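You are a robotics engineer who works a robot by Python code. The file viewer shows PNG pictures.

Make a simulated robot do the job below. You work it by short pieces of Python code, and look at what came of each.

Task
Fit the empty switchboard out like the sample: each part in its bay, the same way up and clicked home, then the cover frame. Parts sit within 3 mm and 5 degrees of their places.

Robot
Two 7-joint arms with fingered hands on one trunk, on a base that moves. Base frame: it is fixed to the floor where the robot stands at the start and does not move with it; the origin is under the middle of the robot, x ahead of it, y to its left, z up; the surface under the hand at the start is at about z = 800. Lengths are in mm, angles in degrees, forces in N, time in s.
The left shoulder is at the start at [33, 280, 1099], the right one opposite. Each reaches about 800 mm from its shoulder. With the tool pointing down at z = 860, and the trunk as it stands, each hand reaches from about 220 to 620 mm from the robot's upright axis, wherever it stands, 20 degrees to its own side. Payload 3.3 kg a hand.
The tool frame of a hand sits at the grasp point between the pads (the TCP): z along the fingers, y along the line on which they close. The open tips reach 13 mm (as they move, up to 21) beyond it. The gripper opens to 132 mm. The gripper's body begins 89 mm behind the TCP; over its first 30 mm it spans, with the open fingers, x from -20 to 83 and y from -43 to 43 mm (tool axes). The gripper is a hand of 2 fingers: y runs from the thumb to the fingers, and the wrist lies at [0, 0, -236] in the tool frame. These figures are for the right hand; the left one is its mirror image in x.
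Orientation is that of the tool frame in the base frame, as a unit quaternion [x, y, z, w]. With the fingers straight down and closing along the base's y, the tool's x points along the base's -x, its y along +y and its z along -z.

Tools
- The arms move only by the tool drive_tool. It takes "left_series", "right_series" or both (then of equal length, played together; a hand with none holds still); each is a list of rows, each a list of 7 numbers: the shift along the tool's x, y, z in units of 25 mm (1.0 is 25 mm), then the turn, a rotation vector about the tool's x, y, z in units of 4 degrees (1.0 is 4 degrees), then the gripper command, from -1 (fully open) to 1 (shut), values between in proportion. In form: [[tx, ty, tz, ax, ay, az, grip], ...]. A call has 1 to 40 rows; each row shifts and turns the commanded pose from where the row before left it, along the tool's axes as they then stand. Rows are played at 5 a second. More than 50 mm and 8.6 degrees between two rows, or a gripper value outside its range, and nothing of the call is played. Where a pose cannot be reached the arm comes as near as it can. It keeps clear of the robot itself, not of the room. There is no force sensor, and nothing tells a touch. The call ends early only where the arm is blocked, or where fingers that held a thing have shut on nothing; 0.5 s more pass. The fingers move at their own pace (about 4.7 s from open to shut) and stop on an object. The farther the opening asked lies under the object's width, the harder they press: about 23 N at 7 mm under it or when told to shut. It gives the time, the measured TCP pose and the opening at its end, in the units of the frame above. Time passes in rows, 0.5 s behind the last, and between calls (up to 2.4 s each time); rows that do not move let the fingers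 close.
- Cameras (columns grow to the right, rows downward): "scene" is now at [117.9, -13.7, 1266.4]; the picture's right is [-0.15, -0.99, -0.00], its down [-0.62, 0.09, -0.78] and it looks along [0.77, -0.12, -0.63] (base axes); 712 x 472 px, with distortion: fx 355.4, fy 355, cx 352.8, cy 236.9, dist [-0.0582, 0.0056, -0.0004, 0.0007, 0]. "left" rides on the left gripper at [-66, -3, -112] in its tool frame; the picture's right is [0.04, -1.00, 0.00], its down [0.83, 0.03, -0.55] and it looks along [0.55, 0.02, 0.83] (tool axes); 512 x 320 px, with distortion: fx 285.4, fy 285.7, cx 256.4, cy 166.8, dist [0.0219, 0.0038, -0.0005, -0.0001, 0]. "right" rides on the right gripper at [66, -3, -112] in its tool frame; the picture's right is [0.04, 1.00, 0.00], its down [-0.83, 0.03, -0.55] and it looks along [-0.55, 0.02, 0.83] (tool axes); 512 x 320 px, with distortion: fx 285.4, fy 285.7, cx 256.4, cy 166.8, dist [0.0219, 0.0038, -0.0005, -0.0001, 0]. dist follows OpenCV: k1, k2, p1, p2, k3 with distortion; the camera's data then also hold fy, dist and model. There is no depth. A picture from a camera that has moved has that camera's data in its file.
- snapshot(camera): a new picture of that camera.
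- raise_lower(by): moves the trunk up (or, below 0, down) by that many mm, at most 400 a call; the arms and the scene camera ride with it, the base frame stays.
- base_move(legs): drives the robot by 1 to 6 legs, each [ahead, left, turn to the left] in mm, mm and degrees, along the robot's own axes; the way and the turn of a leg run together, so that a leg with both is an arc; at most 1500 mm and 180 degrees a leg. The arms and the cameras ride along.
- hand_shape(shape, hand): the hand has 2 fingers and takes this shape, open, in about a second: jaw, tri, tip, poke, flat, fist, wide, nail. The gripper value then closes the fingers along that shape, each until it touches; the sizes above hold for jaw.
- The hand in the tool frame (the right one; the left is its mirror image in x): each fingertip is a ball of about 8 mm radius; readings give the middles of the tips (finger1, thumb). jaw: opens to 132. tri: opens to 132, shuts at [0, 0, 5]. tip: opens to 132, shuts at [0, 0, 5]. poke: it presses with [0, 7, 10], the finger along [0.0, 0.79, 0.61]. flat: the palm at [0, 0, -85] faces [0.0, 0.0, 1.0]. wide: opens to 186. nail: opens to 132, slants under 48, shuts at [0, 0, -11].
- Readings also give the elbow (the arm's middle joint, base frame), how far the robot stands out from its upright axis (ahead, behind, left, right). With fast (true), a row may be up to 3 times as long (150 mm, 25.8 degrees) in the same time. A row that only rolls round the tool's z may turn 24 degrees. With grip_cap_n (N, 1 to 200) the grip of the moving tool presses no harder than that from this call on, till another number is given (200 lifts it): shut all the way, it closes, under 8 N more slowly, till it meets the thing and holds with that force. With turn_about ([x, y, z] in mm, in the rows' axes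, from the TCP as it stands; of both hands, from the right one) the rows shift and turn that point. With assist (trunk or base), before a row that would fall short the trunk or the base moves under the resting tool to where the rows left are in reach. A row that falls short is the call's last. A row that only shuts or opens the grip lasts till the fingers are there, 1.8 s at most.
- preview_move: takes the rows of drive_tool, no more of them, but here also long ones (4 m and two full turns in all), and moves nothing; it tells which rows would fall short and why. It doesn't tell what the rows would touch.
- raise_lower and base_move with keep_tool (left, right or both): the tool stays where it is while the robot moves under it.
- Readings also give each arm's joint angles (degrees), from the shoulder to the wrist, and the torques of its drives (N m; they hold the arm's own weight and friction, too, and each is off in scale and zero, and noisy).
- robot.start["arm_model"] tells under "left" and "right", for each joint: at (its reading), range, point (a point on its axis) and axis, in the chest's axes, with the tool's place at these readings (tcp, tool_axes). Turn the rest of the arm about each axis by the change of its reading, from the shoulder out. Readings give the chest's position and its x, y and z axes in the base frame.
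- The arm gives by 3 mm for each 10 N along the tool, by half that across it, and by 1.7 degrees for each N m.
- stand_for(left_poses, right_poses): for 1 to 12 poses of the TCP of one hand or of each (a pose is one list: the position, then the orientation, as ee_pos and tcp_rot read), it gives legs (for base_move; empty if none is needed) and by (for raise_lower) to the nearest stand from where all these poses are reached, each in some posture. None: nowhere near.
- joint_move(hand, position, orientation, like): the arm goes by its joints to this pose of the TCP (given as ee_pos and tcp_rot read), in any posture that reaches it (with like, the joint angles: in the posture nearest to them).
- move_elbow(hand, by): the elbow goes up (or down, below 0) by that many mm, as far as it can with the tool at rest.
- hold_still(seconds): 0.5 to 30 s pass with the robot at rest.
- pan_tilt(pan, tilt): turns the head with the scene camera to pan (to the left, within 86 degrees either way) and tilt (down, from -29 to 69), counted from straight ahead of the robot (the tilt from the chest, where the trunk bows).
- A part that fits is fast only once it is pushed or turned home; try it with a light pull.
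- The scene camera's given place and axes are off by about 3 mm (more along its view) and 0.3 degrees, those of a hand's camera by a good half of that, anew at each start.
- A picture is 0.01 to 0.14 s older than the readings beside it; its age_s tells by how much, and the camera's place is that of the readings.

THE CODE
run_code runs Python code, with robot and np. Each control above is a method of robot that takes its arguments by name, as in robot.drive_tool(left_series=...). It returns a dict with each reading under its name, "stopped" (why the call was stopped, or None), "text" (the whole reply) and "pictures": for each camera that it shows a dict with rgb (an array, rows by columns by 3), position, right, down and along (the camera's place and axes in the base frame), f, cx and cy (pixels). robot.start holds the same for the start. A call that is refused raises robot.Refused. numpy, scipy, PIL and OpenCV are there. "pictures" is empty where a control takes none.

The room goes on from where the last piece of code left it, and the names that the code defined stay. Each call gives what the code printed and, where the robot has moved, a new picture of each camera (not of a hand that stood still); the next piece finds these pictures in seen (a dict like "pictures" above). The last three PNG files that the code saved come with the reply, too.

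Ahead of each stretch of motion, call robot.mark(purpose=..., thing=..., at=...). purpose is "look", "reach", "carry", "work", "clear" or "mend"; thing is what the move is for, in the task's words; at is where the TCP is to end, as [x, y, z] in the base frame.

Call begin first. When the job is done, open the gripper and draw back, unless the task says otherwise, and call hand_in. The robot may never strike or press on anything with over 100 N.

Request:
begin()

```text
The code runs in /workdir/runs/start0.
time: 0.0
left_ee_pos: [279.9, 50.1, 1102.6]
left_tcp_rot: [0.0, 1.0, 0.001, -0.001]
left_grip_width: 132.0
left_shape: jaw
left_fingertips: [[0.3, 74.6, 5.0], [0.1, -74.9, 4.9]]
left_joint angles: [159.8, -1.9, -104.0, 88.1, -75.9, 66.7, -89.9]
left_joint torques: [7.68, 5.05, 2.26, -4.07, 0.05, 0.03, 0.03]
left_elbow: [154.3, 245.2, 1362.4]
right_ee_pos: [347.7, -217.4, 1096.9]
right_tcp_rot: [0.0, 1.0, 0.002, 0.0]
right_grip_width: 132.1
right_shape: jaw
right_fingertips: [[0.0, 75.0, 5.1], [0.1, -73.9, 4.8]]
right_joint angles: [159.8, 16.2, -123.8, 92.5, -83.7, 61.3, 59.7]
right_joint torques: [6.64, 0.76, 2.11, -4.38, -0.01, -0.04, 0.03]
right_elbow: [160.8, -338.6, 1353.2]
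trunk travel left (down, up): [-381.0, 380.0]
robot x, y, heading: [1.2, 1.8, -0.1]
stands out: [395.0, 280.0, 334.0, 410.0]
chest position: [16.3, -0.9, 1098.7]
chest axes: [[0.998, 0.0, -0.0636], [0.0, 1.0, 0.0007], [0.0636, -0.0007, 0.998]]
head pan, tilt: [-8.5, 38.5]
at 0 s; pictures: scene, right, left
```

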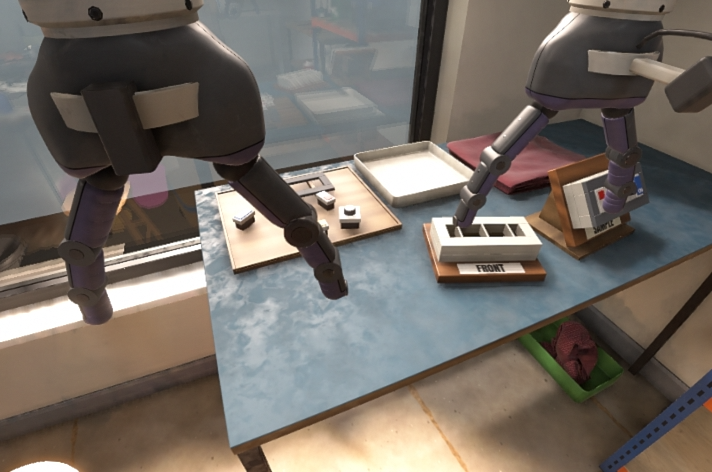

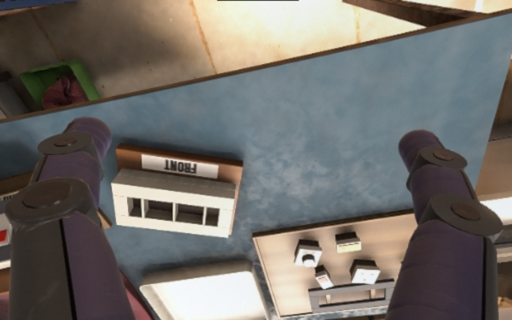

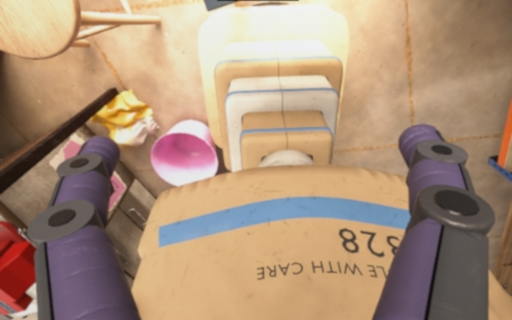

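```python
import cv2, numpy as np
from PIL import Image
from scipy.spatial.transform import Rotation as R
S=robot.start
print(S.keys())
for k,v in S['pictures'].items():
    print(k,{a:(b if a!='rgb' else b.shape) for a,b in v.items()})
print(S['arm_model'])
def crop(p,box,s,name):
    im=p['rgb'] if isinstance(p,dict) else p
    x0,y0,x1,y1=box
    c=cv2.resize(np.ascontiguousarray(im[y0:y1,x0:x1]),None,fx=s,fy=s,interpolation=cv2.INTER_CUBIC)
    Image.fromarray(c).save(name)
crop(S['pictures']['scene'],(200,140,440,290),5,'a.png')
crop(S['pictures']['scene'],(410,140,680,300),5,'b.png')
crop(S['pictures']['right'],(90,130,430,320),4,'c.png')
```

```text
dict_keys(['stopped', 'text', 'time', 'left_ee_pos', 'left_tcp_rot', 'left_grip_width', 'left_shape', 'left_fingertips', 'left_joint angles', 'left_joint torques', 'left_elbow', 'right_ee_pos', 'right_tcp_rot', 'right_grip_width', 'right_shape', 'right_fingertips', 'right_joint angles', 'right_joint torques', 'right_elbow', 'trunk travel left (down, up)', 'robot x, y, heading', 'stands out', 'chest position', 'chest axes', 'head pan, tilt', 'pictures', 'arm_model'])
scene {'position': array([ 117.9,  -13.7, 1266.4]), 'right': array([-1.481e-01, -9.890e-01, -3.000e-04]), 'down': array([-0.6186,  0.0929, -0.7802]), 'along': array([ 0.7717, -0.1154, -0.6255]), 'f': 355.4, 'cx': 352.8, 'cy': 236.9, 'fy': 355.0, 'dist': array([-0.0582,  0.0056, -0.0004,  0.0007,  0.    ]), 'model': 'radial', 'age_s': 0.033, 'rgb': (472, 712, 3)}
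right {'position': array([ 282.6, -219.9, 1209.9]), 'right': array([-0.041 ,  0.9992,  0.0019]), 'down': array([0.8319, 0.0331, 0.554 ]), 'along': array([ 0.5534,  0.0243, -0.8325]), 'f': 285.4, 'cx': 256.4, 'cy': 166.8, 'fy': 285.7, 'dist': array([ 0.0219,  0.0038, -0.0005, -0.0001,  0.    ]), 'model': 'radial', 'age_s': 0.052, 'rgb': (320, 512, 3)}
left {'position': array([ 344.1,   46.2, 1214. ]), 'right': array([-4.070e-02, -9.992e-01, -2.000e-04]), 'down': array([-0.832 ,  0.0338,  0.5536]), 'along': array([-0.5531,  0.0227, -0.8328]), 'f': 285.4, 'cx': 256.4, 'cy': 166.8, 'fy': 285.7, 'dist': array([ 0.0219,  0.0038, -0.0005, -0.0001,  0.    ]), 'model': 'radial', 'age_s': 0.036, 'rgb': (320, 512, 3)}
{'left': {'at': [159.82, -1.89, -104.01, 88.1, -75.89, 66.7, -89.88], 'range': [[-66.0, 170.0], [-23.0, 147.0], [-147.0, 147.0], [2.0, 144.0], [-84.0, 84.0], [-115.0, 115.0], [-172.0, 172.0]], 'point': [[16.7, 215.0, 0.6], [16.7, 281.0, 0.6], [46.6, 278.2, 82.6], [122.4, 244.2, 270.9], [176.9, 52.0, 281.5], [243.6, 51.9, 257.9], [247.2, 51.8, 203.0]], 'axis': [[0.0, -1.0, 0.0007], [-0.9397, 0.0003, 0.3421], [-0.3419, 0.0323, -0.9392], [0.9145, 0.2417, -0.3246], [-0.3346, 0.0002, -0.9424], [0.002, 1.0, -0.0005], [-0.0656, 0.0007, 0.9978]], 'slides': [False, False, False, False, False, False, False], 'tcp': [259.1, 51.7, 22.0], 'tool_axes': [[-0.9978, -0.0001, -0.0656], [-0.0001, 1.0, -0.0007], [0.0656, -0.0007, -0.9978]]}, 'right': {'at': [159.8, 16.18, -123.78, 92.52, -83.73, 61.31, 59.71], 'range': [[-66.0, 170.0], [-23.0, 147.0], [-147.0, 147.0], [2.0, 144.0], [-84.0, 84.0], [-115.0, 115.0], [-172.0, 172.0]], 'point': [[16.7, -213.3, 1.0], [16.7, -279.4, 1.0], [45.4, -303.7, 79.8], [129.5, -337.8, 264.6], [255.7, -184.3, 287.5], [311.5, -215.6, 257.2], [315.1, -215.6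, 202.3]], 'axis': [[0.0, -1.0, 0.0007], [0.9395, -0.0003, -0.3426], [0.329, -0.278, 0.9025], [-0.7278, 0.5343, 0.4299], [0.3551, -0.2426, 0.9028], [0.5037, 0.8632, 0.0339], [0.0666, 0.0003, -0.9978]], 'slides': [False, False, False, False, False, False, False], 'tcp': [327.2, -215.5, 21.3], 'tool_axes': [[-0.9978, 0.0006, -0.0666], [0.0005, 1.0, 0.0003], [0.0666, 0.0003, -0.9978]]}}
at 0 s; pictures: a.png, b.png, c.png
```

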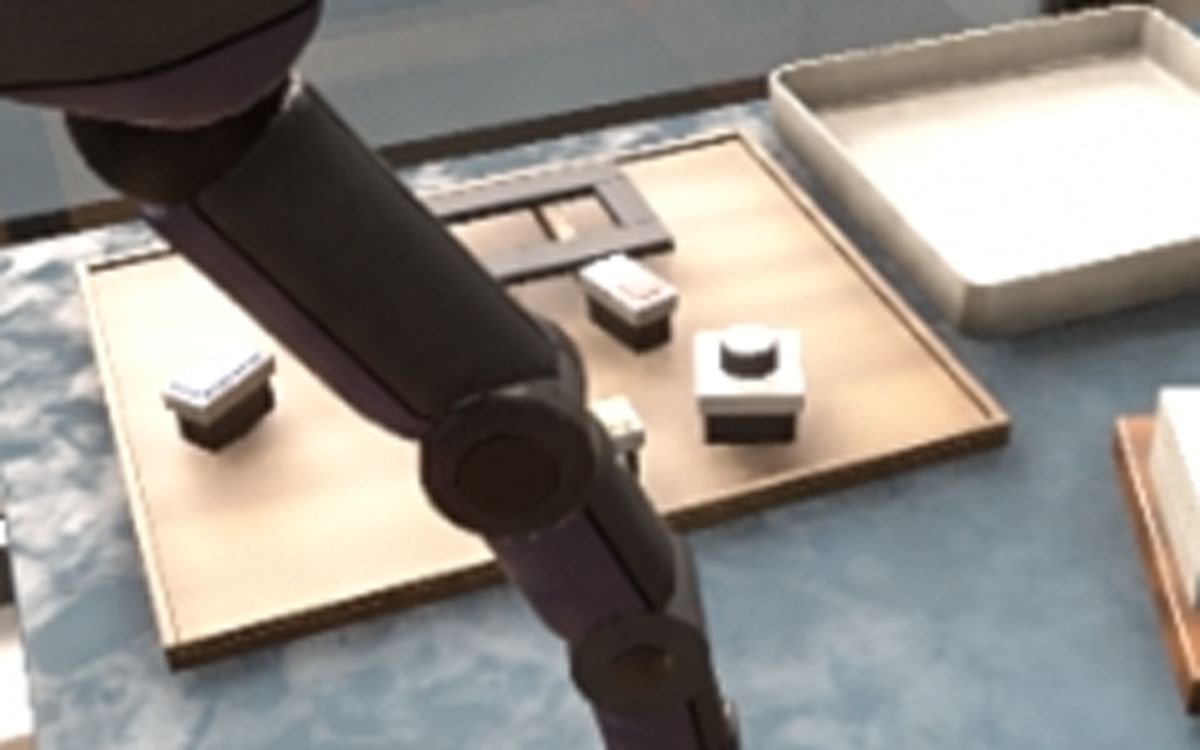

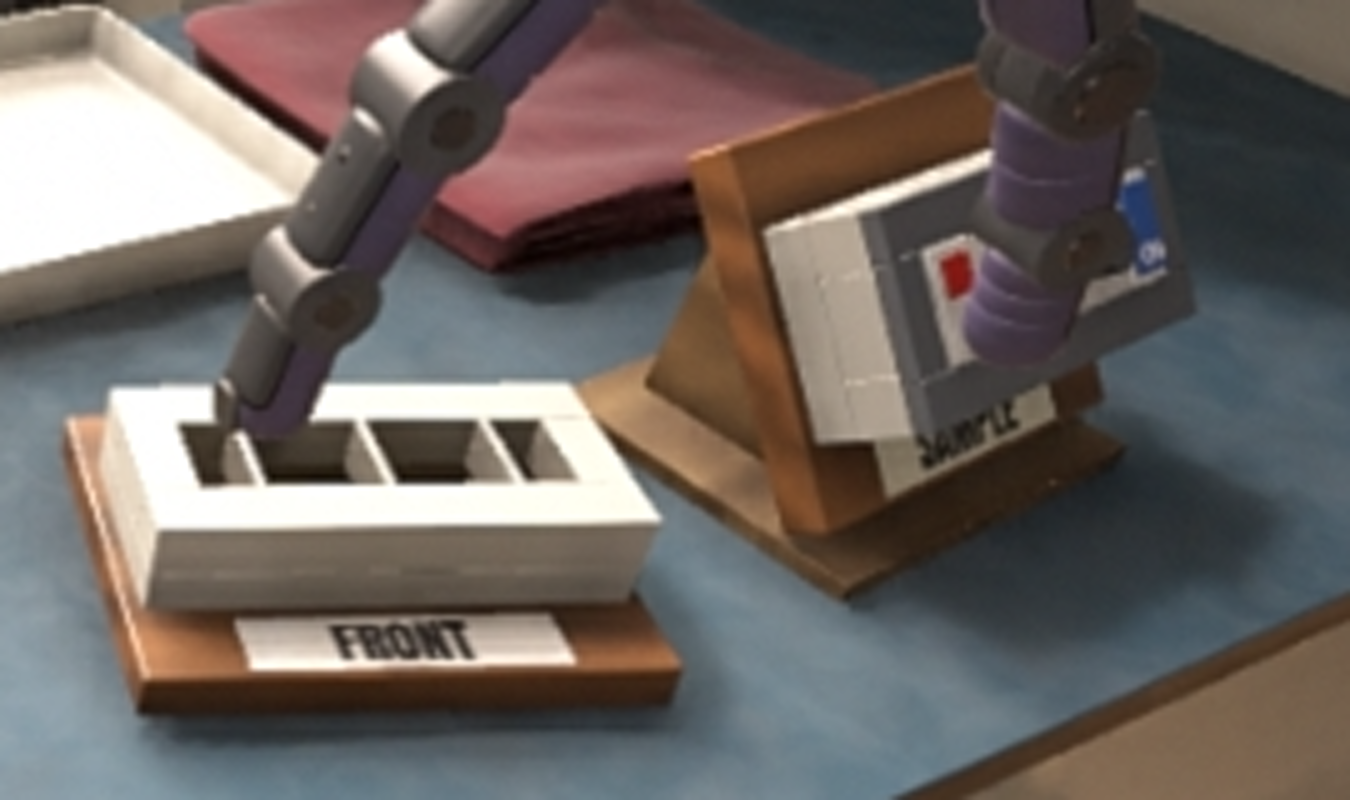

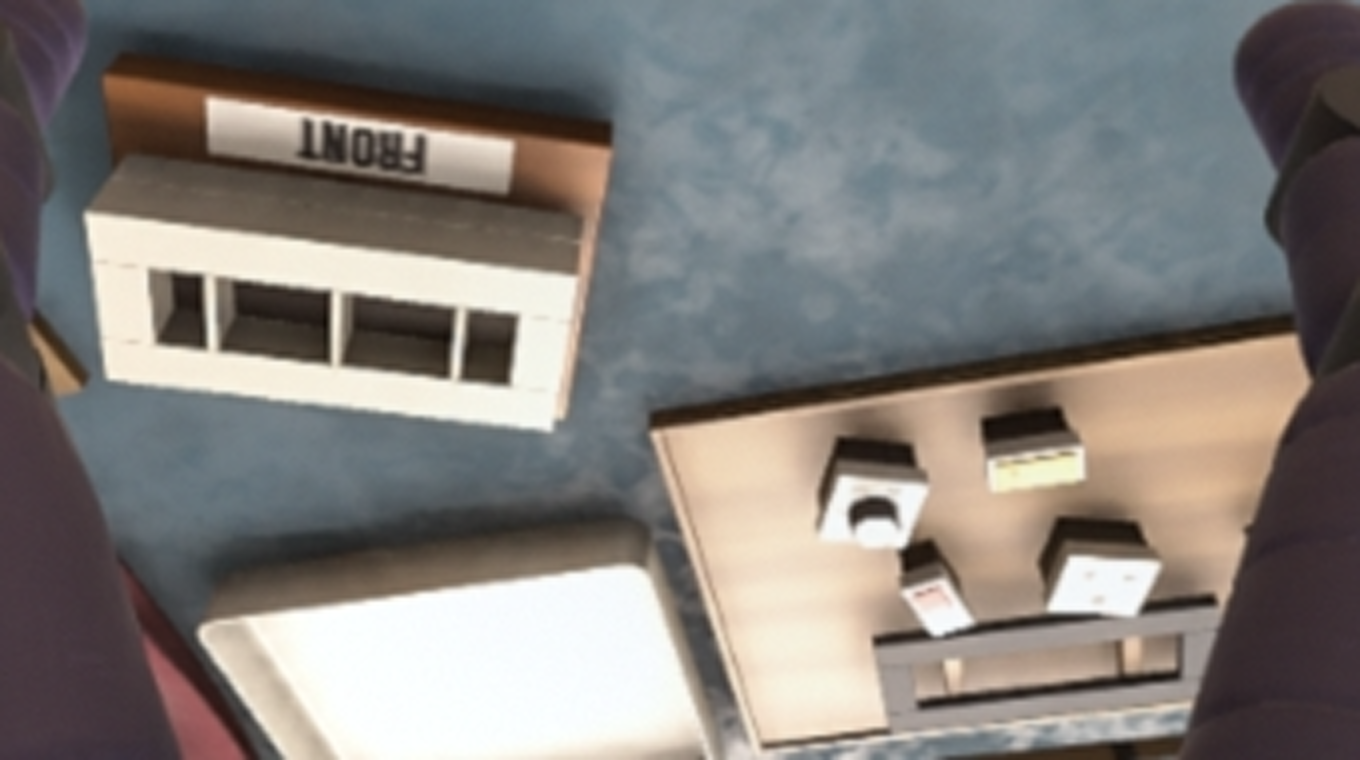

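```python
def K(p): return np.array([[p['f'],0,p['cx']],[0,p.get('fy',p['f']),p['cy']],[0,0,1.]])
def Rc(p):
    M=np.array([p['right'],p['down'],p['along']],float).T
    u,s,vt=np.linalg.svd(M); return u@vt
def ray(p,uv):
    n=cv2.undistortPoints(np.array([[uv]],float),K(p),np.array(p['dist'],float))[0,0]
    d=Rc(p)@np.array([n[0],n[1],1.]); return np.array(p['position'],float),d/np.linalg.norm(d)
def onz(p,uv,z):
    o,d=ray(p,uv); return o+d*(z-o[2])/d[2]
def proj(p,X):
    X=np.atleast_2d(np.array(X,float)); Xc=(X-p['position'])@Rc(p)
    uv,_=cv2.projectPoints(Xc,np.zeros(3),np.zeros(3),K(p),np.array(p['dist'],float)); return uv[:,0]
def tri(obs):
    A=np.zeros((3,3));b=np.zeros(3);rs=[]
    for p,uv in obs:
        o,d=ray(p,uv);M=np.eye(3)-np.outer(d,d);A+=M;b+=M@o;rs.append((o,M))
    X=np.linalg.solve(A,b); return X,[round(float(np.linalg.norm(M@(X-o))),1) for o,M in rs]
def uc(box,s,xy): return ((xy[0]+.5)/s-.5+box[0],(xy[1]+.5)/s-.5+box[1])
np.set_printoptions(precision=1,suppress=True)
ps,pr=S['pictures']['scene'],S['pictures']['right']
A=lambda xy:uc((200,140),5,xy);B=lambda xy:uc((410,140),5,xy);C=lambda xy:uc((90,130),4,xy)
for n,a,c in [('box FL',B((160,528)),C((578,273))),('box FR',B((660,519)),C((86,211))),('box BL',B((110,386)),C((552,431))),('box BR',B((568,381)),C((105,379))),
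  ('base FL',B((140,682)),C((610,143))),('base FR',B((681,665)),C((104,74))),('tray FR',A((1008,422)),C((651,430))),('knob',A((748,338)),C((877,532))),('red',A((630,282)),C((937,603))),('frame FR',A((674,240)),C((876,648)))]:
    print(n,*tri([(ps,a),(pr,c)]))
for uv in [(232,446),(711,245),(195,190),(580,260),(635,230),(525,217)]: print(uv,onz(ps,uv,800))
def ortho(p,x0,x1,y0,y1,z,res,name=None):
    xs=np.arange(x1,x0,-res);ys=np.arange(y1,y0,-res)
    X,Y=np.meshgrid(xs,ys,indexing='ij');P=np.stack([X,Y,np.full_like(X,z)],-1).reshape(-1,3)
    uv=proj(p,P).reshape(len(xs),len(ys),2).astype(np.float32)
    im=cv2.remap(p['rgb'],uv[...,0],uv[...,1],cv2.INTER_CUBIC)
    if name: Image.fromarray(im).save(name)
    return im
_=ortho(ps,200,1100,-900,300,800,1.,'a.png')
```

```text
box FL [ 576.9 -243.1  857.1] [1.0, 1.0]
box FR [ 560.2 -434.7  850. ] [0.1, 0.1]
box BL [ 669.4 -255.2  854.4] [2.0, 2.0]
box BR [ 655.2 -451.1  845.3] [0.8, 0.8]
base FL [ 545.5 -232.4  810.9] [0.3, 0.3]
base FR [ 520.7 -433.7  812.2] [0.5, 0.5]
tray FR [ 721.1 -210.   804.1] [2.6, 2.6]
knob [741.4 -98.4 846.3] [2.8, 2.8]
red [813.7 -54.1 833.7] [2.9, 2.9]
frame FR [862.  -79.1 827.1] [4.6, 4.6]
(232, 446) [308.3 108.2 800. ]
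(711, 245) [ 550.3 -859.6  800. ]
(195, 190) [942.4 270.3 800. ]
(580, 260) [ 553.8 -534.   800. ]
(635, 230) [ 623.9 -725.3  800. ]
(525, 217) [ 706.7 -499.9  800. ]
at 0 s; pictures: a.png
```

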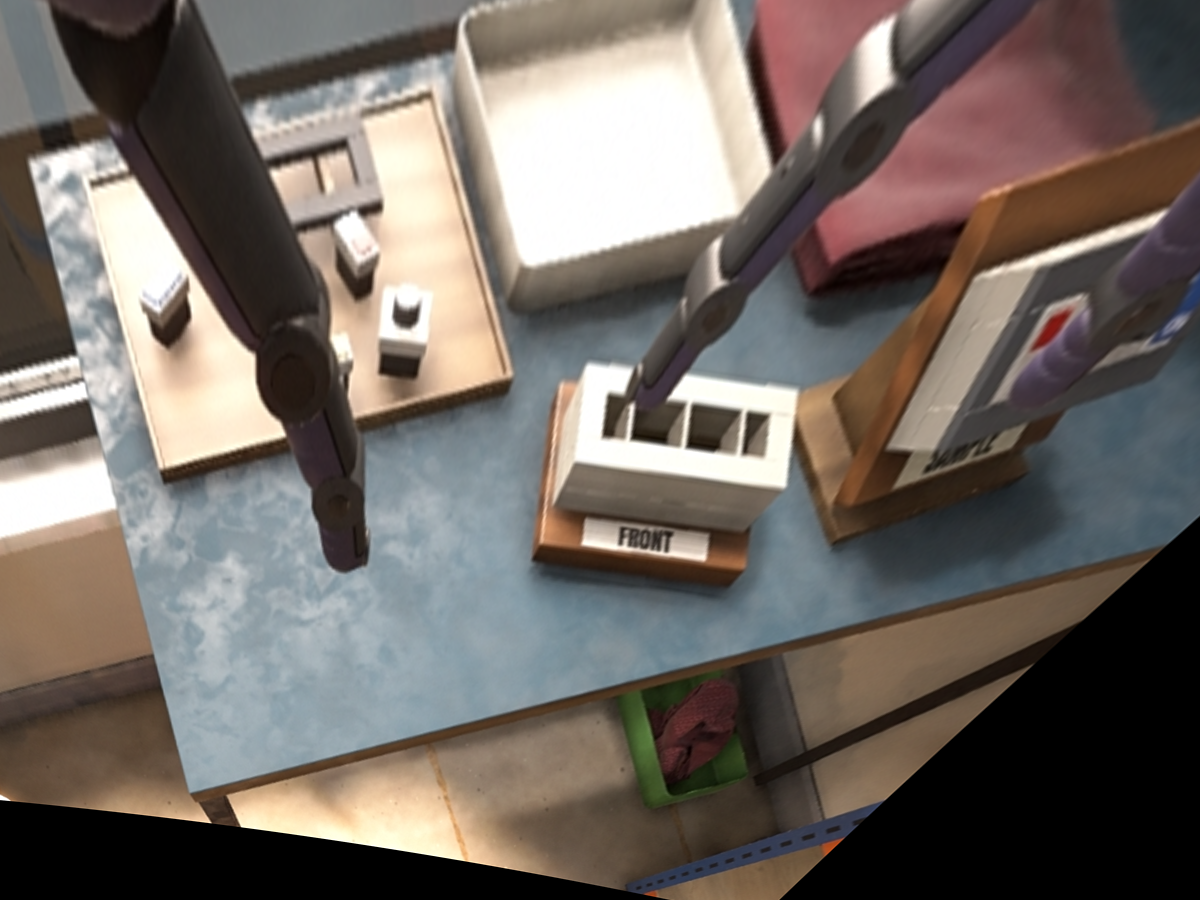

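```python
pl=S['pictures']['left']
print('rack foot',onz(pl,(500,165),0))
print('crate',onz(ps,(583,402),100),onz(ps,(520,338),100),onz(ps,(622,370),100))
print('base front', onz(pl,(200,60),250),onz(pl,(215,10),250),onz(pl,(345,20),250))
def Ryaw(a,tilt=0):
    # tool down; a = yaw (deg, ccw) of the direction in which the right camera looks
    return R.from_euler('z',a,degrees=True)*R.from_quat([0,1,0,0])*R.from_euler('y',tilt,degrees=True)
def pose(p,a): return list(map(float,p))+list(map(float,Ryaw(a).as_quat()))
P=[pose((741,-98,835),80),pose((814,-54,835),110),pose((790,20,835),80),pose((760,135,835),40),pose((885,10,830),104),pose((885,10,900),104),pose((615,-290,860),84),pose((610,-400,860),84),pose((610,-400,930),84)]
r=robot.stand_for(right_poses=P);print(r)
r=robot.stand_for(right_poses=P[:4]+P[6:]);print(r)
```

```text
rack foot [ -501.5 -1138.5     0. ]
crate [ 552.2 -868.8  100. ] [ 831.9 -782.8  100. ] [  634.9 -1090.6   100. ]
base front [125.5 238.  250. ] [263.9 172.1 250. ] [ 221.4 -215.   250. ]
{'stopped': None, 'text': 'legs: [[225.0, -225.0, 0.0], [0.0, 0.0, 90.0]]\nby: 200.0', 'legs': [[225.0, -225.0, 0.0], [0.0, 0.0, 90.0]], 'by': 200.0, 'pictures': {}}
{'stopped': None, 'text': 'legs: [[75.0, -75.0, 0.0], [0.0, 0.0, 90.0]]\nby: 100.0', 'legs': [[75.0, -75.0, 0.0], [0.0, 0.0, 90.0]], 'by': 100.0, 'pictures': {}}
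at 0 s; pictures: scene
```

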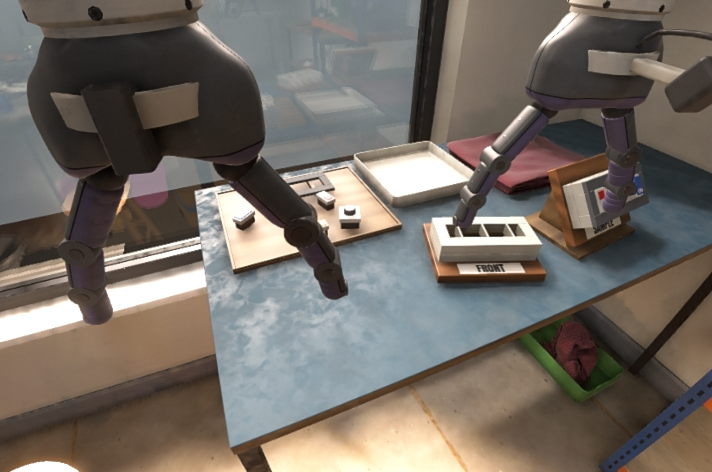

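```python
from scipy.optimize import least_squares
AM=S['arm_model']
def fk(q,h='right'):
    m=AM[h];Rm=np.eye(3);t=np.zeros(3);pts=[];axs=[]
    for i in range(7):
        a=np.array(m['axis'][i]);a=a/np.linalg.norm(a);p=np.array(m['point'][i])
        pts.append(Rm@p+t);axs.append(Rm@a)
        Ri=cv2.Rodrigues(a*np.radians(q[i]-m['at'][i]))[0]
        t=t+Rm@(p-Ri@p);Rm=Rm@Ri
    return Rm@np.array(m['tcp'])+t,Rm@np.array(m['tool_axes']).T,np.array(pts),np.array(axs)
def ik(p,Rt,q0,h='right',it=60):
    rg=np.array(AM[h]['range']);mid=rg.mean(1);half=(rg[:,1]-rg[:,0])/2
    q=np.array(q0,float)
    for k in range(it):
        t,Rm,pts,axs=fk(q,h)
        e=np.r_[(p-t)/200,cv2.Rodrigues(Rt@Rm.T)[0].ravel()]
        J=np.vstack([np.cross(axs,t-pts).T/200,axs.T])
        Jp=J.T@np.linalg.inv(J@J.T+1e-4*np.eye(6))
        u=(q-mid)/half
        g=-u**7*0.3 if k<it-8 else 0*u
        dq=np.degrees(Jp@e+(np.eye(7)-Jp@J)@g)
        dq*=min(1,12/max(np.abs(dq).max(),1e-9))
        q=np.clip(q+dq,rg[:,0],rg[:,1])
    t,Rm,pts,axs=fk(q,h)
    err=np.linalg.norm(p-t)+200*np.linalg.norm(cv2.Rodrigues(Rt@Rm.T)[0])
    return q,err,np.min(np.minimum(q-rg[:,0],rg[:,1]-q)),pts[3]
CA=np.array(S['chest axes']).T
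def chest(st):
    Rz=R.from_euler('z',st[2],degrees=True).as_matrix()
    return np.array([st[0],st[1],1098.7+st[3]])+Rz@np.array([15,-2,0]),Rz@CA
def ikw(st,p,yaw,q0):
    c,Rch=chest(st)
    q,e,m,el=ik(Rch.T@(np.array(p)-c),Rch.T@Ryaw(yaw).as_matrix(),q0)
    return q,e,m,Rch@el+c
pts_=[('dim',(741,-98,835)),('red',(814,-54,835)),('blue',(760,135,835)),('frame',(885,10,830)),('frameup',(885,10,920)),('bayL',(622,-295,860)),('bayR',(610,-400,860)),('bayRup',(610,-400,930))]
for st in [(200,-240,90,0),(200,-240,90,100),(200,-240,90,200),(170,-230,90,0),(200,-250,80,0),(200,-250,80,100)]:
    print(st);q=S['right_joint angles']
    for n,p in pts_:
        q,e,m,el=ikw(st,p,84,q);print('  ',n,q.round(0),round(e,1),round(m),el.round(0))
```

```text
(200, -240, 90, 0)
   dim [ 37. 126. -56. 130. -59.  12.  24.] 0.0 14 [ 731. -279. 1235.]
   red [ 18. 122. -46. 107. -54.  22.  13.] 0.0 25 [ 739. -224. 1236.]
   blue [-40. 129.  10.  82. -53.  32.  28.] 0.0 18 [ 704.  -59. 1216.]
   frame [-17. 118. -23.  76. -51.  36.   4.] 0.0 29 [ 744. -140. 1209.]
   frameup [-12. 128. -26.  73. -56.  48.   0.] 0.0 19 [ 717. -139. 1257.]
   bayL [ 84. 147. -64. 144. -84.  26.  11.] 176.1 0 [ 661. -433. 1150.]
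   bayR [ 79. 147. -82. 144. -80.  16. -19.] 271.9 0 [ 663. -429. 1159.]
   bayRup [ 88. 147. -33. 144. -84.  81. -88.] 675.5 0 [ 653. -441. 1145.]
(200, -240, 90, 100)
   dim [ 53. 111. -82. 123. -57.  -5.  18.] 0.0 21 [ 764. -264. 1251.]
   red [ 32. 104. -62. 101. -56.   7.   8.] 0.0 28 [ 770. -220. 1248.]
   blue [  96.   64. -112.   69.  -73.    8.   11.] 0.0 11 [ 732.  -58. 1196.]
   frame [  86.   83. -100.   58.  -74.    8.  -17.] 0.0 10 [ 767. -147. 1185.]
   frameup [ 128.   83. -123.   58.  -84.    2.  -21.] 84.0 0 [ 768. -153. 1218.]
   bayL [  26.  131. -137.  144.   16.  -23.  -30.] 96.8 0 [ 715. -294. 1353.]
   bayR [  47.  147. -147.  140.    3.   -9.  -51.] 126.9 0 [ 653. -387. 1354.]
   bayRup [  26.  147. -147.  144.   14.    5.  -52.] 114.8 0 [ 653. -320. 1408.]
(200, -240, 90, 200)
   dim [ 48.  97. -98. 110. -38. -11.  13.] 0.0 34 [ 774. -215. 1300.]
   red [ 40.  91. -82.  88. -44.   2.   4.] 0.0 40 [ 773. -191. 1282.]
   blue [ 71.  57. -94.  52. -64.   4.   3.] 0.0 20 [ 710.  -40. 1226.]
   frame [ 57.  72. -90.  44. -57.  16. -17.] 0.0 27 [ 749. -113. 1229.]
   frameup [ 81.  82. -97.  58. -73.   9. -17.] 0.0 11 [ 766. -145. 1281.]
   bayL [  84.  146. -147.  136.  -31.  -34.  -27.] 20.9 0 [ 659. -441. 1312.]
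   bayR [  73.  147. -147.  131.   -9.  -21.  -53.] 207.5 0 [ 653. -438. 1358.]
   bayRup [  55.  147. -147.  138.   -2.  -13.  -51.] 143.8 0 [ 653. -409. 1425.]
(170, -230, 90, 0)
   dim [ 39. 127. -60. 124. -58.  15.  16.] 0.0 20 [ 699. -276. 1234.]
   red [ 17. 122. -49. 100. -53.  25.   7.] 0.0 25 [ 711. -213. 1233.]
   blue [-39. 128.   6.  78. -52.  35.  23.] 0.0 19 [ 679.  -54. 1213.]
   frame [-22. 117. -23.  67. -49.  41.  -0.] 0.0 30 [ 715. -121. 1198.]
   frameup [-17. 127. -29.  64. -54.  54.  -4.] 0.0 20 [ 691. -117. 1245.]
   bayL [  36.  147. -106.  144.  -28.    5.  -16.] 108.6 0 [ 633. -330. 1287.]
   bayR [  17.  147. -147.  138.   19.   16.  -46.] 84.4 0 [ 623. -277. 1322.]
   bayRup [   3.  147. -147.  137.   29.   33.  -46.] 126.3 0 [ 623. -218. 1335.]
(200, -250, 80, 0)
   dim [110.  91. -90. 121. -84.   9.  25.] 184.6 0 [ 774. -294. 1106.]
   red [ 139.   79. -134.   91.  -84.    8.    5.] 59.1 0 [ 772. -251. 1138.]
   blue [ 111.   37. -129.   48.  -78.   29.    6.] 0.0 6 [ 678.  -58. 1156.]
   frame [ 114.   57. -130.   44.  -82.   24.  -20.] 0.0 2 [ 741. -139. 1143.]
   frameup [ 127.   46. -147.   34.  -84.   43.  -28.] 87.0 0 [ 712. -114. 1195.]
   bayL [102.  60.  78. 144. -84. 115. 147.] 454.6 0 [ 765. -197. 1123.]
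   bayR [ 88.  76.  87. 130. -83. 115. 150.] 461.8 0 [ 775. -277. 1096.]
   bayRup [ 85.  80.  75. 133. -71. 115. 146.] 381.2 0 [ 774. -294. 1102.]
(200, -250, 80, 100)
   dim [ 81.  89. -93. 115. -77.  -6.  21.] 0.0 7 [ 774. -288. 1191.]
   red [  93.   81. -104.   87.  -76.    1.    3.] 0.0 8 [ 774. -244. 1191.]
   blue [  93.   36. -117.   39.  -72.   20.    2.] 0.0 12 [ 676.  -48. 1185.]
   frame [  91.   57. -114.   38.  -73.   19.  -20.] 0.0 11 [ 740. -130. 1180.]
   frameup [ 112.   58. -128.   44.  -82.   23.  -19.] 0.0 2 [ 743. -139. 1238.]
   bayL [ 44. 131. -99. 144. -37. -26.   7.] 157.1 0 [ 697. -421. 1325.]
   bayR [  30.  133. -143.  144.   16.  -18.  -43.] 49.9 0 [ 687. -407. 1355.]
   bayRup [  -7.  134. -142.  144.   41.    1.  -50.] 115.2 0 [ 702. -294. 1390.]
at 0 s; pictures: none, as the robot has not moved
```

```python
m=AM['right'];rg=np.array(m['range']);at=np.array(m['at']);AX=np.array(m['axis']);AX/=np.linalg.norm(AX,axis=1)[:,None];PT=np.array(m['point'])
def fkv(Q,n=7):
    N=len(Q);Rm=np.tile(np.eye(3),(N,1,1));t=np.zeros((N,3))
    for i in range(n):
        Ri=R.from_rotvec(AX[i][None]*np.radians(Q[:,i]-at[i])[:,None]).as_matrix()
        t=t+np.einsum('nij,nj->ni',Rm,PT[i]-Ri@PT[i]);Rm=Rm@Ri
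    return Rm,t
rng=np.random.default_rng(0);N=2500000
Q=np.zeros((N,7));Q[:,:4]=rng.uniform(rg[:4,0],rg[:4,1],(N,4));Q[:,6]=at[6]
R4,t4=fkv(Q,4)
d=np.einsum('nji,j->ni',R4,CA.T@np.array([0,0,-1.]))
# axis 6 must be perpendicular to d
a5,a6,a7=AX[4],AX[5],AX[6];b6=np.cross(a5,a6)
th=np.degrees(np.arctan2(-(d@a6),d@b6))+at[4];th=(th+90)%180-90;Q[:,4]=th
d2=R.from_rotvec(-a5[None]*np.radians(th-at[4])[:,None]).apply(d)
Q[:,5]=(np.degrees(np.arctan2(d2@np.cross(a6,a7),d2@a7))+at[5]+180)%360-180
mg=np.minimum(Q-rg[:,0],rg[:,1]-Q)[:,:6].min(1);ok=mg>0
Q=Q[ok];mg=mg[ok];EL=(np.einsum('nij,j->ni',R4[ok],PT[3])+t4[ok])@CA.T+[15,-2,1098.7]
R7,t7=fkv(Q);Pw=(R7@np.array(m['tcp'])+t7)@CA.T+[15,-2,1098.7]
del R4,t4,R7
import matplotlib;matplotlib.use('Agg');import matplotlib.pyplot as plt
fig,ax=plt.subplots(2,3,figsize=(18,12))
for a,z in zip(ax.ravel(),[930,860,800,740,680,620]):
    s=np.abs(Pw[:,2]-z)<20;o=np.argsort(mg[s]);sc=a.scatter(-Pw[s,1][o],Pw[s,0][o],c=mg[s][o],s=40,vmin=0,vmax=45,cmap='jet');a.set_title(str(z));a.set_aspect('equal');a.grid();a.set_xlim(-250,850);a.set_ylim(-500,600)
plt.colorbar(sc);plt.tight_layout();plt.savefig('a.png',dpi=80);plt.close()
```

```text
Traceback (most recent call last):
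  File "code5", line 22, in <module>
    import matplotlib;matplotlib.use('Agg');import matplotlib.pyplot as plt
    ^^^^^^^^^^^^^^^^^
ModuleNotFoundError: No module named 'matplotlib'
at 0 s; pictures: none, as the robot has not moved
```

```python
G=np.zeros((45,49,30));ix=np.round((Pw-[-500,-900,500])/25).astype(int);ok=np.all((ix>=0)&(ix<G.shape),1)
up=EL[:,2]>900
np.maximum.at(G,tuple(ix[ok&up].T),mg[ok&up])
ims=[]
for z in [925,850,800,750,700,625]:
    g=G[::-1,::-1,(z-500)//25];im=cv2.applyColorMap(np.clip(g/45*255,0,255).astype(np.uint8),cv2.COLORMAP_JET)[...,::-1]
    im=cv2.resize(np.ascontiguousarray(im),None,fx=9,fy=9,interpolation=cv2.INTER_NEAREST)
    for k in range(0,49,4): cv2.line(im,(k*9+4,0),(k*9+4,999),(0,0,0),1);cv2.putText(im,str(3-k//4),(k*9,400),0,.4,(255,255,255))
    for k in range(0,45,4): cv2.line(im,(0,k*9+4),(999,k*9+4),(0,0,0),1);cv2.putText(im,str(6-k//4),(0,k*9+10),0,.4,(255,255,255))
    cv2.putText(im,str(z),(30,20),0,.6,(255,255,255));ims.append(im)
Image.fromarray(np.vstack([np.hstack(ims[:3]),np.hstack(ims[3:])])).save('a.png')
from scipy.ndimage import map_coordinates
nT=np.array([.970,.242]);leg=np.array([335,85.])
def score(st,PP):
    Rz=R.from_euler('z',st[2],degrees=True).as_matrix()
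    rel=(PP-[st[0],st[1],st[3]])@Rz
    return map_coordinates(G,((rel-[-500,-900,500])/25).T,order=1)
def room(st):
    a=np.radians(st[2]-14);cl=325-nT@st[:2]-(170*abs(np.cos(a))+110*abs(np.sin(a)))
    h=np.radians(st[2]);d=leg-st[:2];f=abs(d@[np.cos(h),np.sin(h)])-280;s=abs(d@[-np.sin(h),np.cos(h)])-240
    return cl,max(f,s)
base=[(741,-98,835),(814,-54,835),(790,20,835),(760,135,835),(622,-295,860),(622,-295,920),(610,-400,860),(610,-400,920)]
for PP in [np.array(base+[(885,10,830),(885,10,880)]),np.array(base)]:
    res=[]
    for h in range(0,125,8):
      for x in range(-50,325,15):
        for y in range(-400,150,15):
            c=room(np.array([x,y,h]))
            if min(c)<30: continue
            for dz in (0,50,100,150,200,250): res.append((score((x,y,h,dz),PP).min(),x,y,h,dz,*np.round(c)))
    res.sort(reverse=True)
    print(np.array(res[:8]))
    for h in (40,56,64,72,80): print(np.array([r for r in res if r[3]==h][:1]))
```

```text
[[  20.5  175.  -310.   112.   250.    98.    56. ]
 [  20.3  175.  -295.   112.   250.    94.    51. ]
 [  19.4  190.  -295.   112.   250.    80.    37. ]
 [  18.6  175.  -325.   112.   250.   101.    62. ]
 [  18.5  175.  -280.   104.   250.   113.    35. ]
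 [  18.5  190.  -310.   112.   250.    83.    42. ]
 [  18.   160.  -280.   112.   250.   105.    59. ]
 [  18.   160.  -250.    96.   250.    98.    35. ]]
[[   0.  190. -385.   40.  250.   33.  133.]]
[[  0.1  40.  140.   56.    0.   52.   35. ]]
[[ 11.6  55.  140.   64.    0.   44.   36. ]]
[[ 9.3 40.  95.  72.  50.  80.  44. ]]
[[  12.  160. -205.   80.  250.   50.   36.]]
[[  26.1   85.  -190.    96.   250.   156.    37. ]
 [  25.7   85.  -175.    96.   250.   152.    36. ]
 [  25.6   85.  -160.    96.   250.   149.    34. ]
 [  25.6   55.  -115.    88.   250.   147.    33. ]
 [  25.5   55.  -100.    88.   250.   143.    33. ]
 [  25.5   70.  -160.    96.   250.   163.    49. ]
 [  25.5   55.  -130.    88.   250.   151.    32. ]
 [  25.2   85.  -205.    96.   250.   160.    39. ]]
[[   0.  190. -385.   40.  250.   33.  133.]]
[[ 23.1  40.  140.   56.  150.   52.   35. ]]
[[ 21.2  25.   80.   64.  150.   88.   36. ]]
[[ 19.4  25.    5.   72.  200.  116.   30. ]]
[[ 25.1  40.  -25.   80.  250.  123.   31. ]]
at 0 s; pictures: a.png
```

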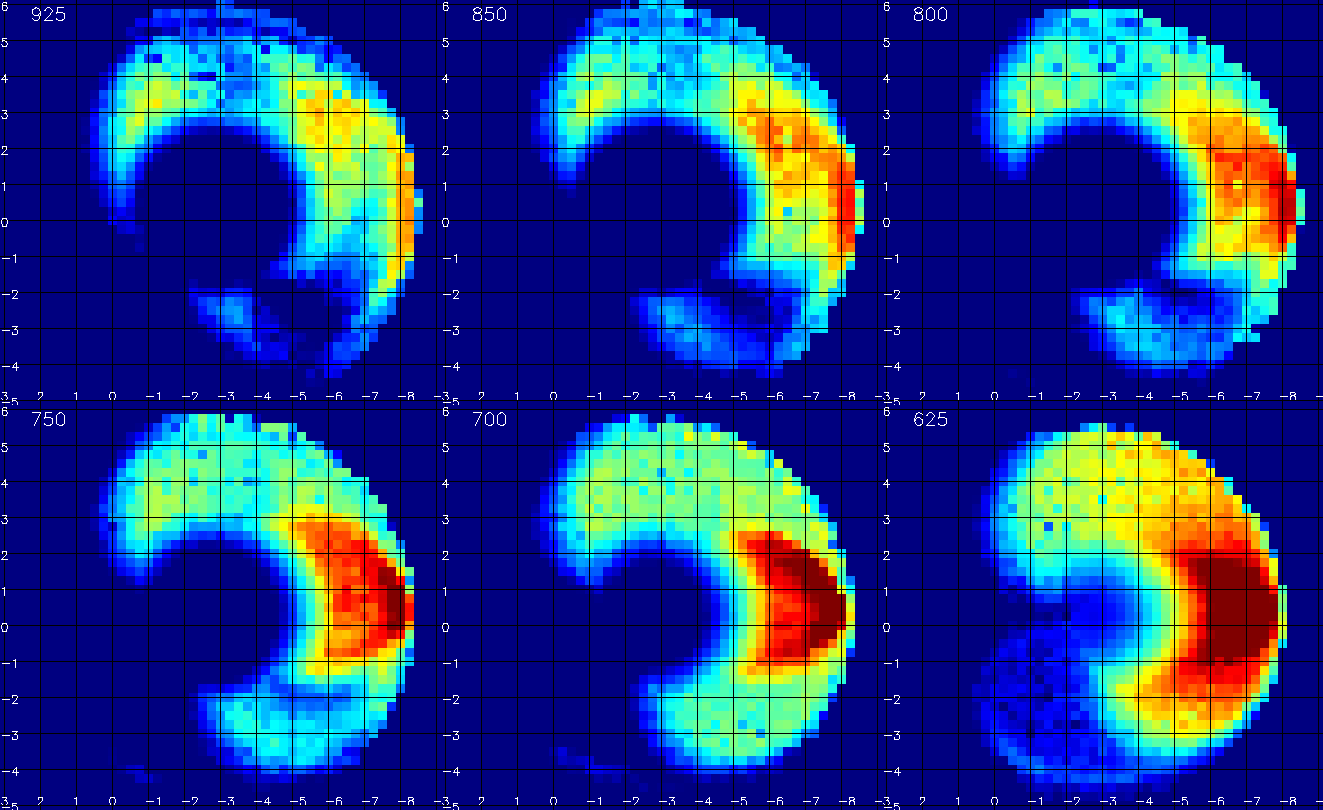

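```python
del Q,Pw,EL,mg
PICS={'s0':ps,'r0':pr,'l0':pl}
robot.mark(purpose='look',thing='sample',at=[478,-507,1097])
st=robot.base_move(legs=[[130,-290,0]]);print(st['text'])
```

```text
time: 2.5
left_ee_pos: [412.6, -239.8, 1102.4]
left_tcp_rot: [0.0, 1.0, 0.002, -0.002]
left_grip_width: 132.0
left_shape: jaw
left_fingertips: [[0.3, 74.6, 5.0], [0.1, -74.9, 4.9]]
left_joint angles: [159.8, -2.1, -104.1, 87.9, -75.9, 66.8, -90.0]
left_joint torques: [7.76, 5.84, 2.52, -3.82, 0.02, -0.01, 0.08]
left_elbow: [289.4, -47.5, 1361.4]
right_ee_pos: [480.2, -508.1, 1097.5]
right_tcp_rot: [0.002, 1.0, 0.002, 0.0]
right_grip_width: 132.1
right_shape: jaw
right_fingertips: [[0.0, 75.0, 5.1], [0.1, -73.9, 4.8]]
right_joint angles: [159.7, 16.3, -123.8, 92.6, -83.7, 61.3, 59.7]
right_joint torques: [6.57, 0.37, 2.68, -3.77, -0.02, 0.0, -0.02]
right_elbow: [292.7, -626.5, 1355.6]
trunk travel left (down, up): [-381.0, 380.0]
robot x, y, heading: [129.6, -288.2, -0.2]
stands out: [395.0, 280.0, 334.0, 411.0]
chest position: [149.6, -289.6, 1099.8]
chest axes: [[0.998, -0.0019, -0.0638], [0.002, 1.0, 0.0012], [0.0638, -0.0013, 0.998]]
head pan, tilt: [-8.5, 38.5]
at 3 s; pictures: scene, right, left
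```

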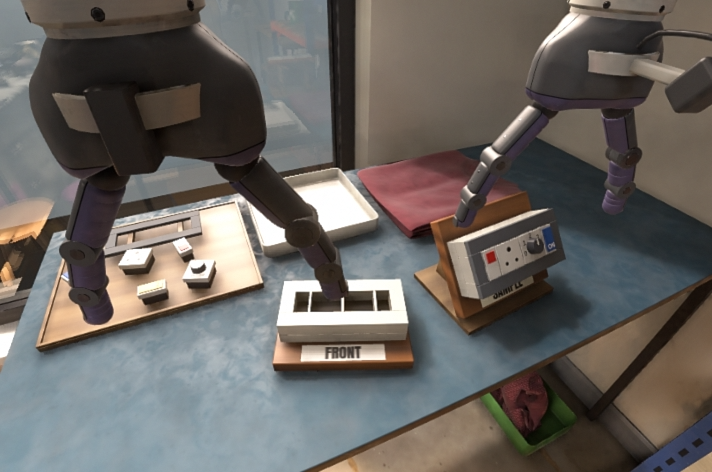

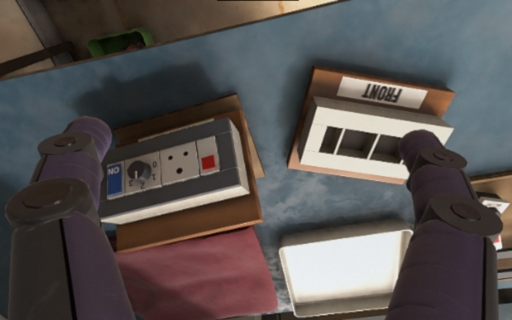

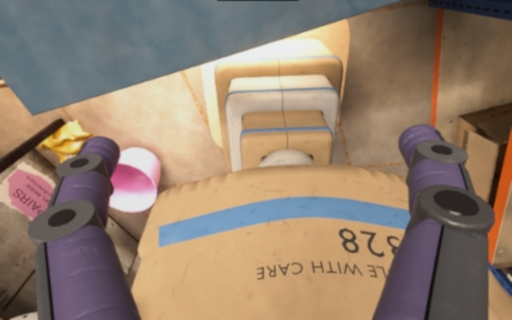

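```python
def snap(cam,n=6):
    L=[robot.snapshot(camera=cam)['pictures'][cam] for i in range(n)]
    p=dict(L[-1]);p['rgbf']=np.mean([l['rgb'].astype(np.float32) for l in L],0);p['rgb']=np.round(p['rgbf']).astype(np.uint8);return p
PICS['s1']=snap('scene');PICS['r1']=snap('right');PICS['l1']=seen['left']
crop(PICS['r1']['rgb'][::-1,::-1],(240,65,430,225),7,'a.png')
crop(PICS['s1'],(430,190,580,310),8,'b.png')
crop(PICS['s1'],(50,195,260,320),6,'c.png')
```

```text
at 3 s; pictures: a.png, b.png, c.png
```

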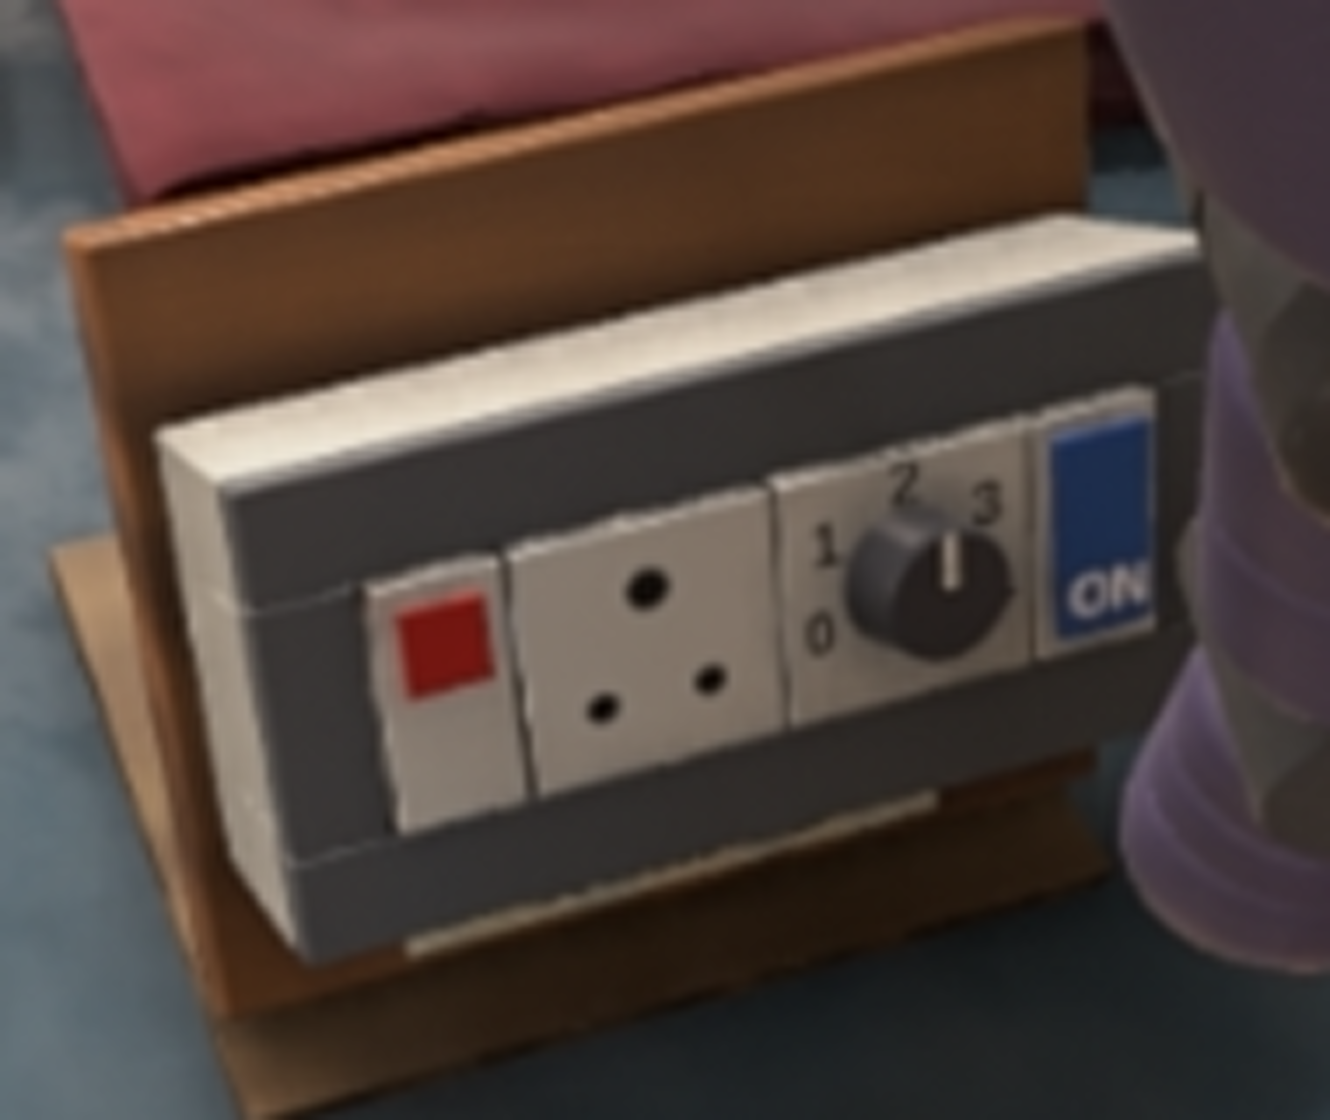

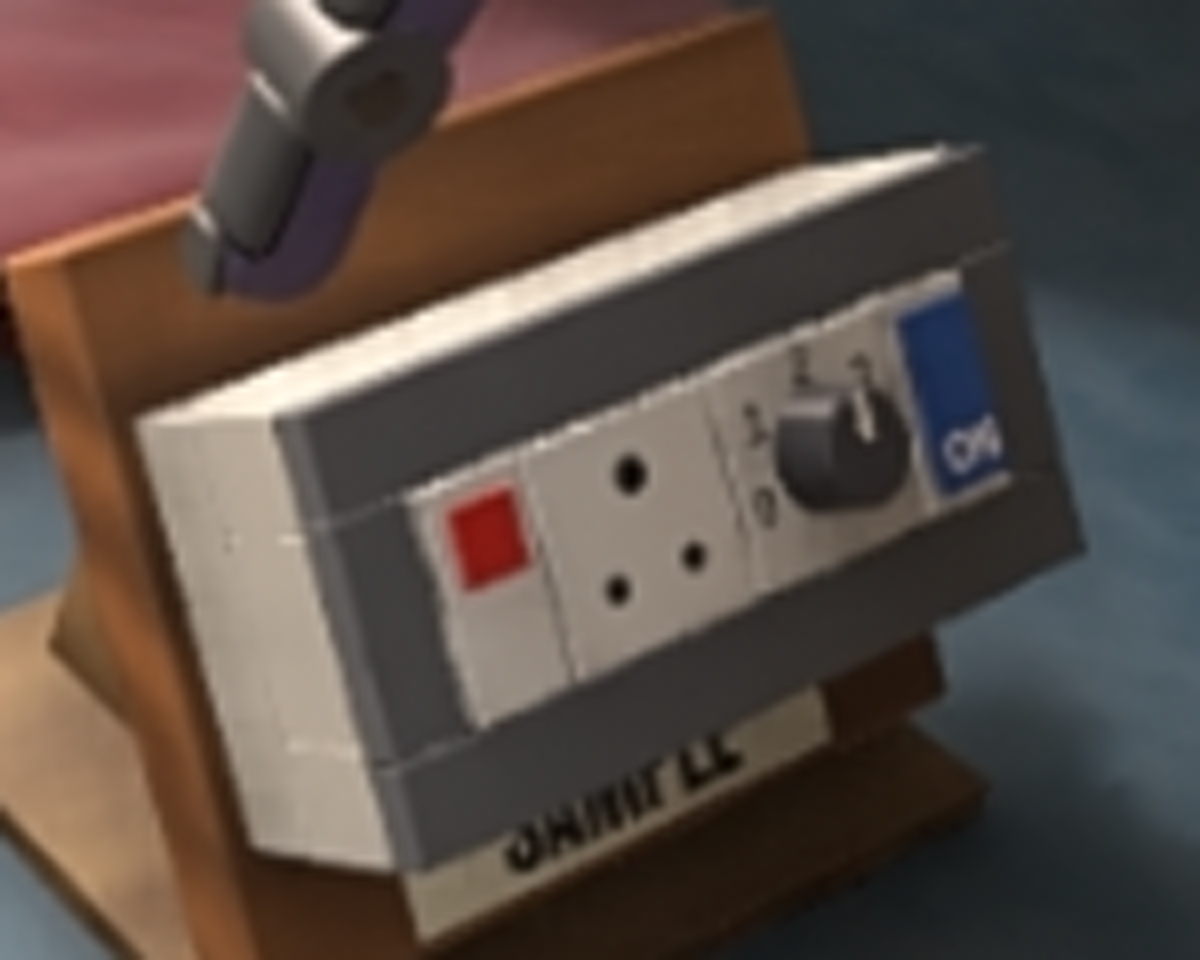

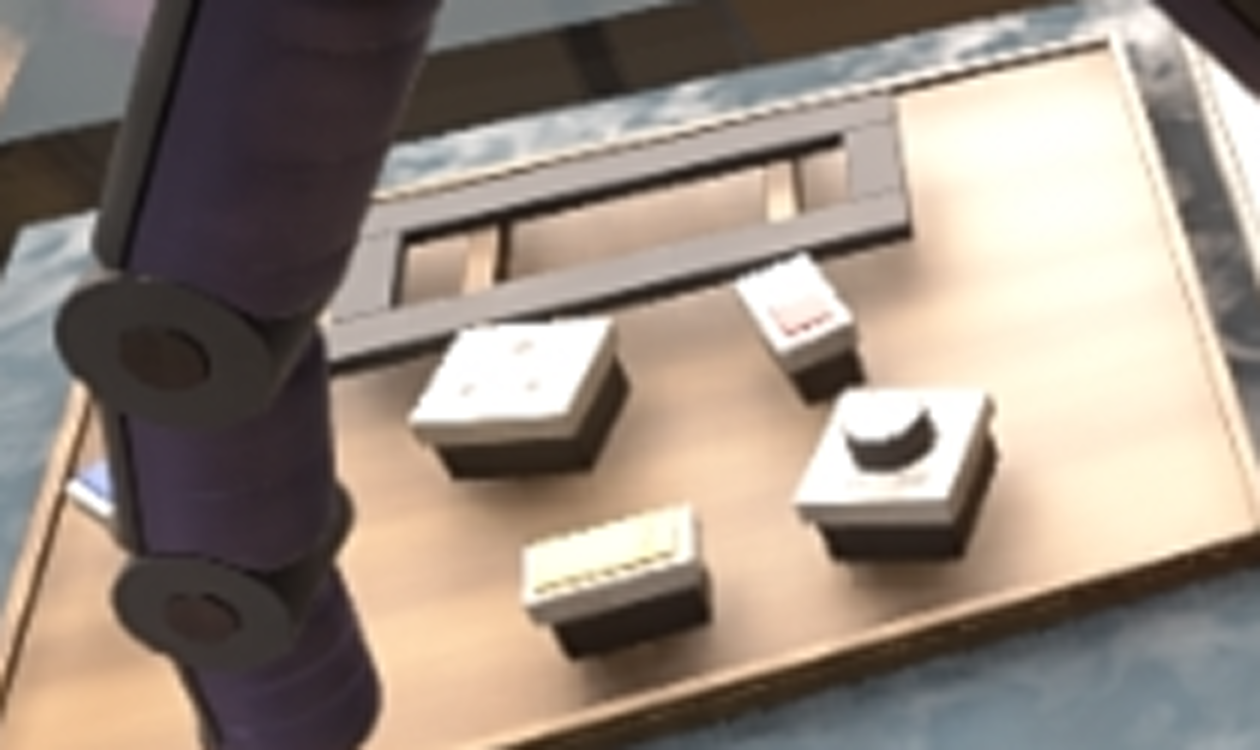

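```python
s1,r1=PICS['s1'],PICS['r1']
D=lambda xy:uc((50,195),6,xy)
for n,o in [('knob',[(ps,A((748,338))),(pr,C((877,532))),(s1,D((884,418)))]),
 ('dim FL',[(ps,A((698,396))),(pr,C((926,483))),(s1,D((797,503)))]),('dim FR',[(ps,A((804,395))),(pr,C((836,470))),(s1,D((948,500)))]),('dim BR',[(ps,A((798,330))),(pr,C((819,536))),(s1,D((989,390)))]),
 ('red',[(ps,A((630,282))),(pr,C((937,603))),(s1,D((796,304)))]),
 ('sock FL',[(pr,C((1160,563))),(s1,D((413,421)))]),('sock FR',[(pr,C((1066,554))),(s1,D((567,415)))]),('sock BR',[(pr,C((1046,611))),(s1,D((612,319)))]),
 ('frame FR',[(ps,A((674,240))),(pr,C((876,648))),(s1,D((910,226)))]),('frame BR',[(ps,A((614,163))),(s1,D((893,92)))]),
 ('tray FR',[(ps,A((1008,422))),(s1,(263,284))]),('tray FL',[(ps,A((168,651))),(s1,(37.5,346))]),('tray BR',[(ps,A((738,130))),(s1,D((1112,38)))]),
 ('yellow',[(pr,C((1036,468))),(s1,D((612,553)))])]:
    print(n,*tri(o))
print('blue',onz(ps,A((220,375)),836),'frame FL',onz(s1,D((310,362)),825))
crop(s1,(260,265,430,380),7,'a.png');crop(r1,(280,60,460,195),7,'b.png')
l1=PICS['l1'];print(onz(l1,(470,15),0),onz(l1,(500,280),0),onz(l1,(460,115),0),onz(l1,(31,115),800))
```

```text
knob [739.6 -98.8 845.7] [1.2, 4.4, 3.2]
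dim FL [720.1 -74.8 832.2] [1.5, 3.7, 2.2]
dim FR [ 714.9 -118.9  831.5] [1.3, 2.8, 1.5]
dim BR [ 759.9 -123.6  834.1] [1.4, 3.7, 2.3]
red [812.6 -54.4 833.1] [1.8, 4.1, 2.3]
sock FL [753.6  40.9 849.8] [3.6, 3.6]
sock FR [746.5  -7.2 852.1] [3.1, 3.1]
sock BR [787.3  -9.2 854.7] [3.7, 3.7]
frame FR [861.  -79.6 825.8] [2.9, 6.3, 3.4]
frame BR [949.4 -57.6 819.4] [0.5, 0.5]
tray FR [ 712.2 -209.3  805.7] [1.8, 1.8]
tray FL [622.8 137.5 805.7] [0.6, 0.6]
tray BR [ 999.3 -130.2  805.8] [1.0, 1.0]
yellow [703. -27. 837.] [3.2, 3.2]
blue [757.8 124.2 836. ] frame FL [813.  101.6 825. ]
[  311.5 -1026.9     0. ] [-1315.1 -1803.9     0. ] [  -89.9 -1132.9     0. ] [312.4 111.2 800. ]
at 3 s; pictures: a.png, b.png
```

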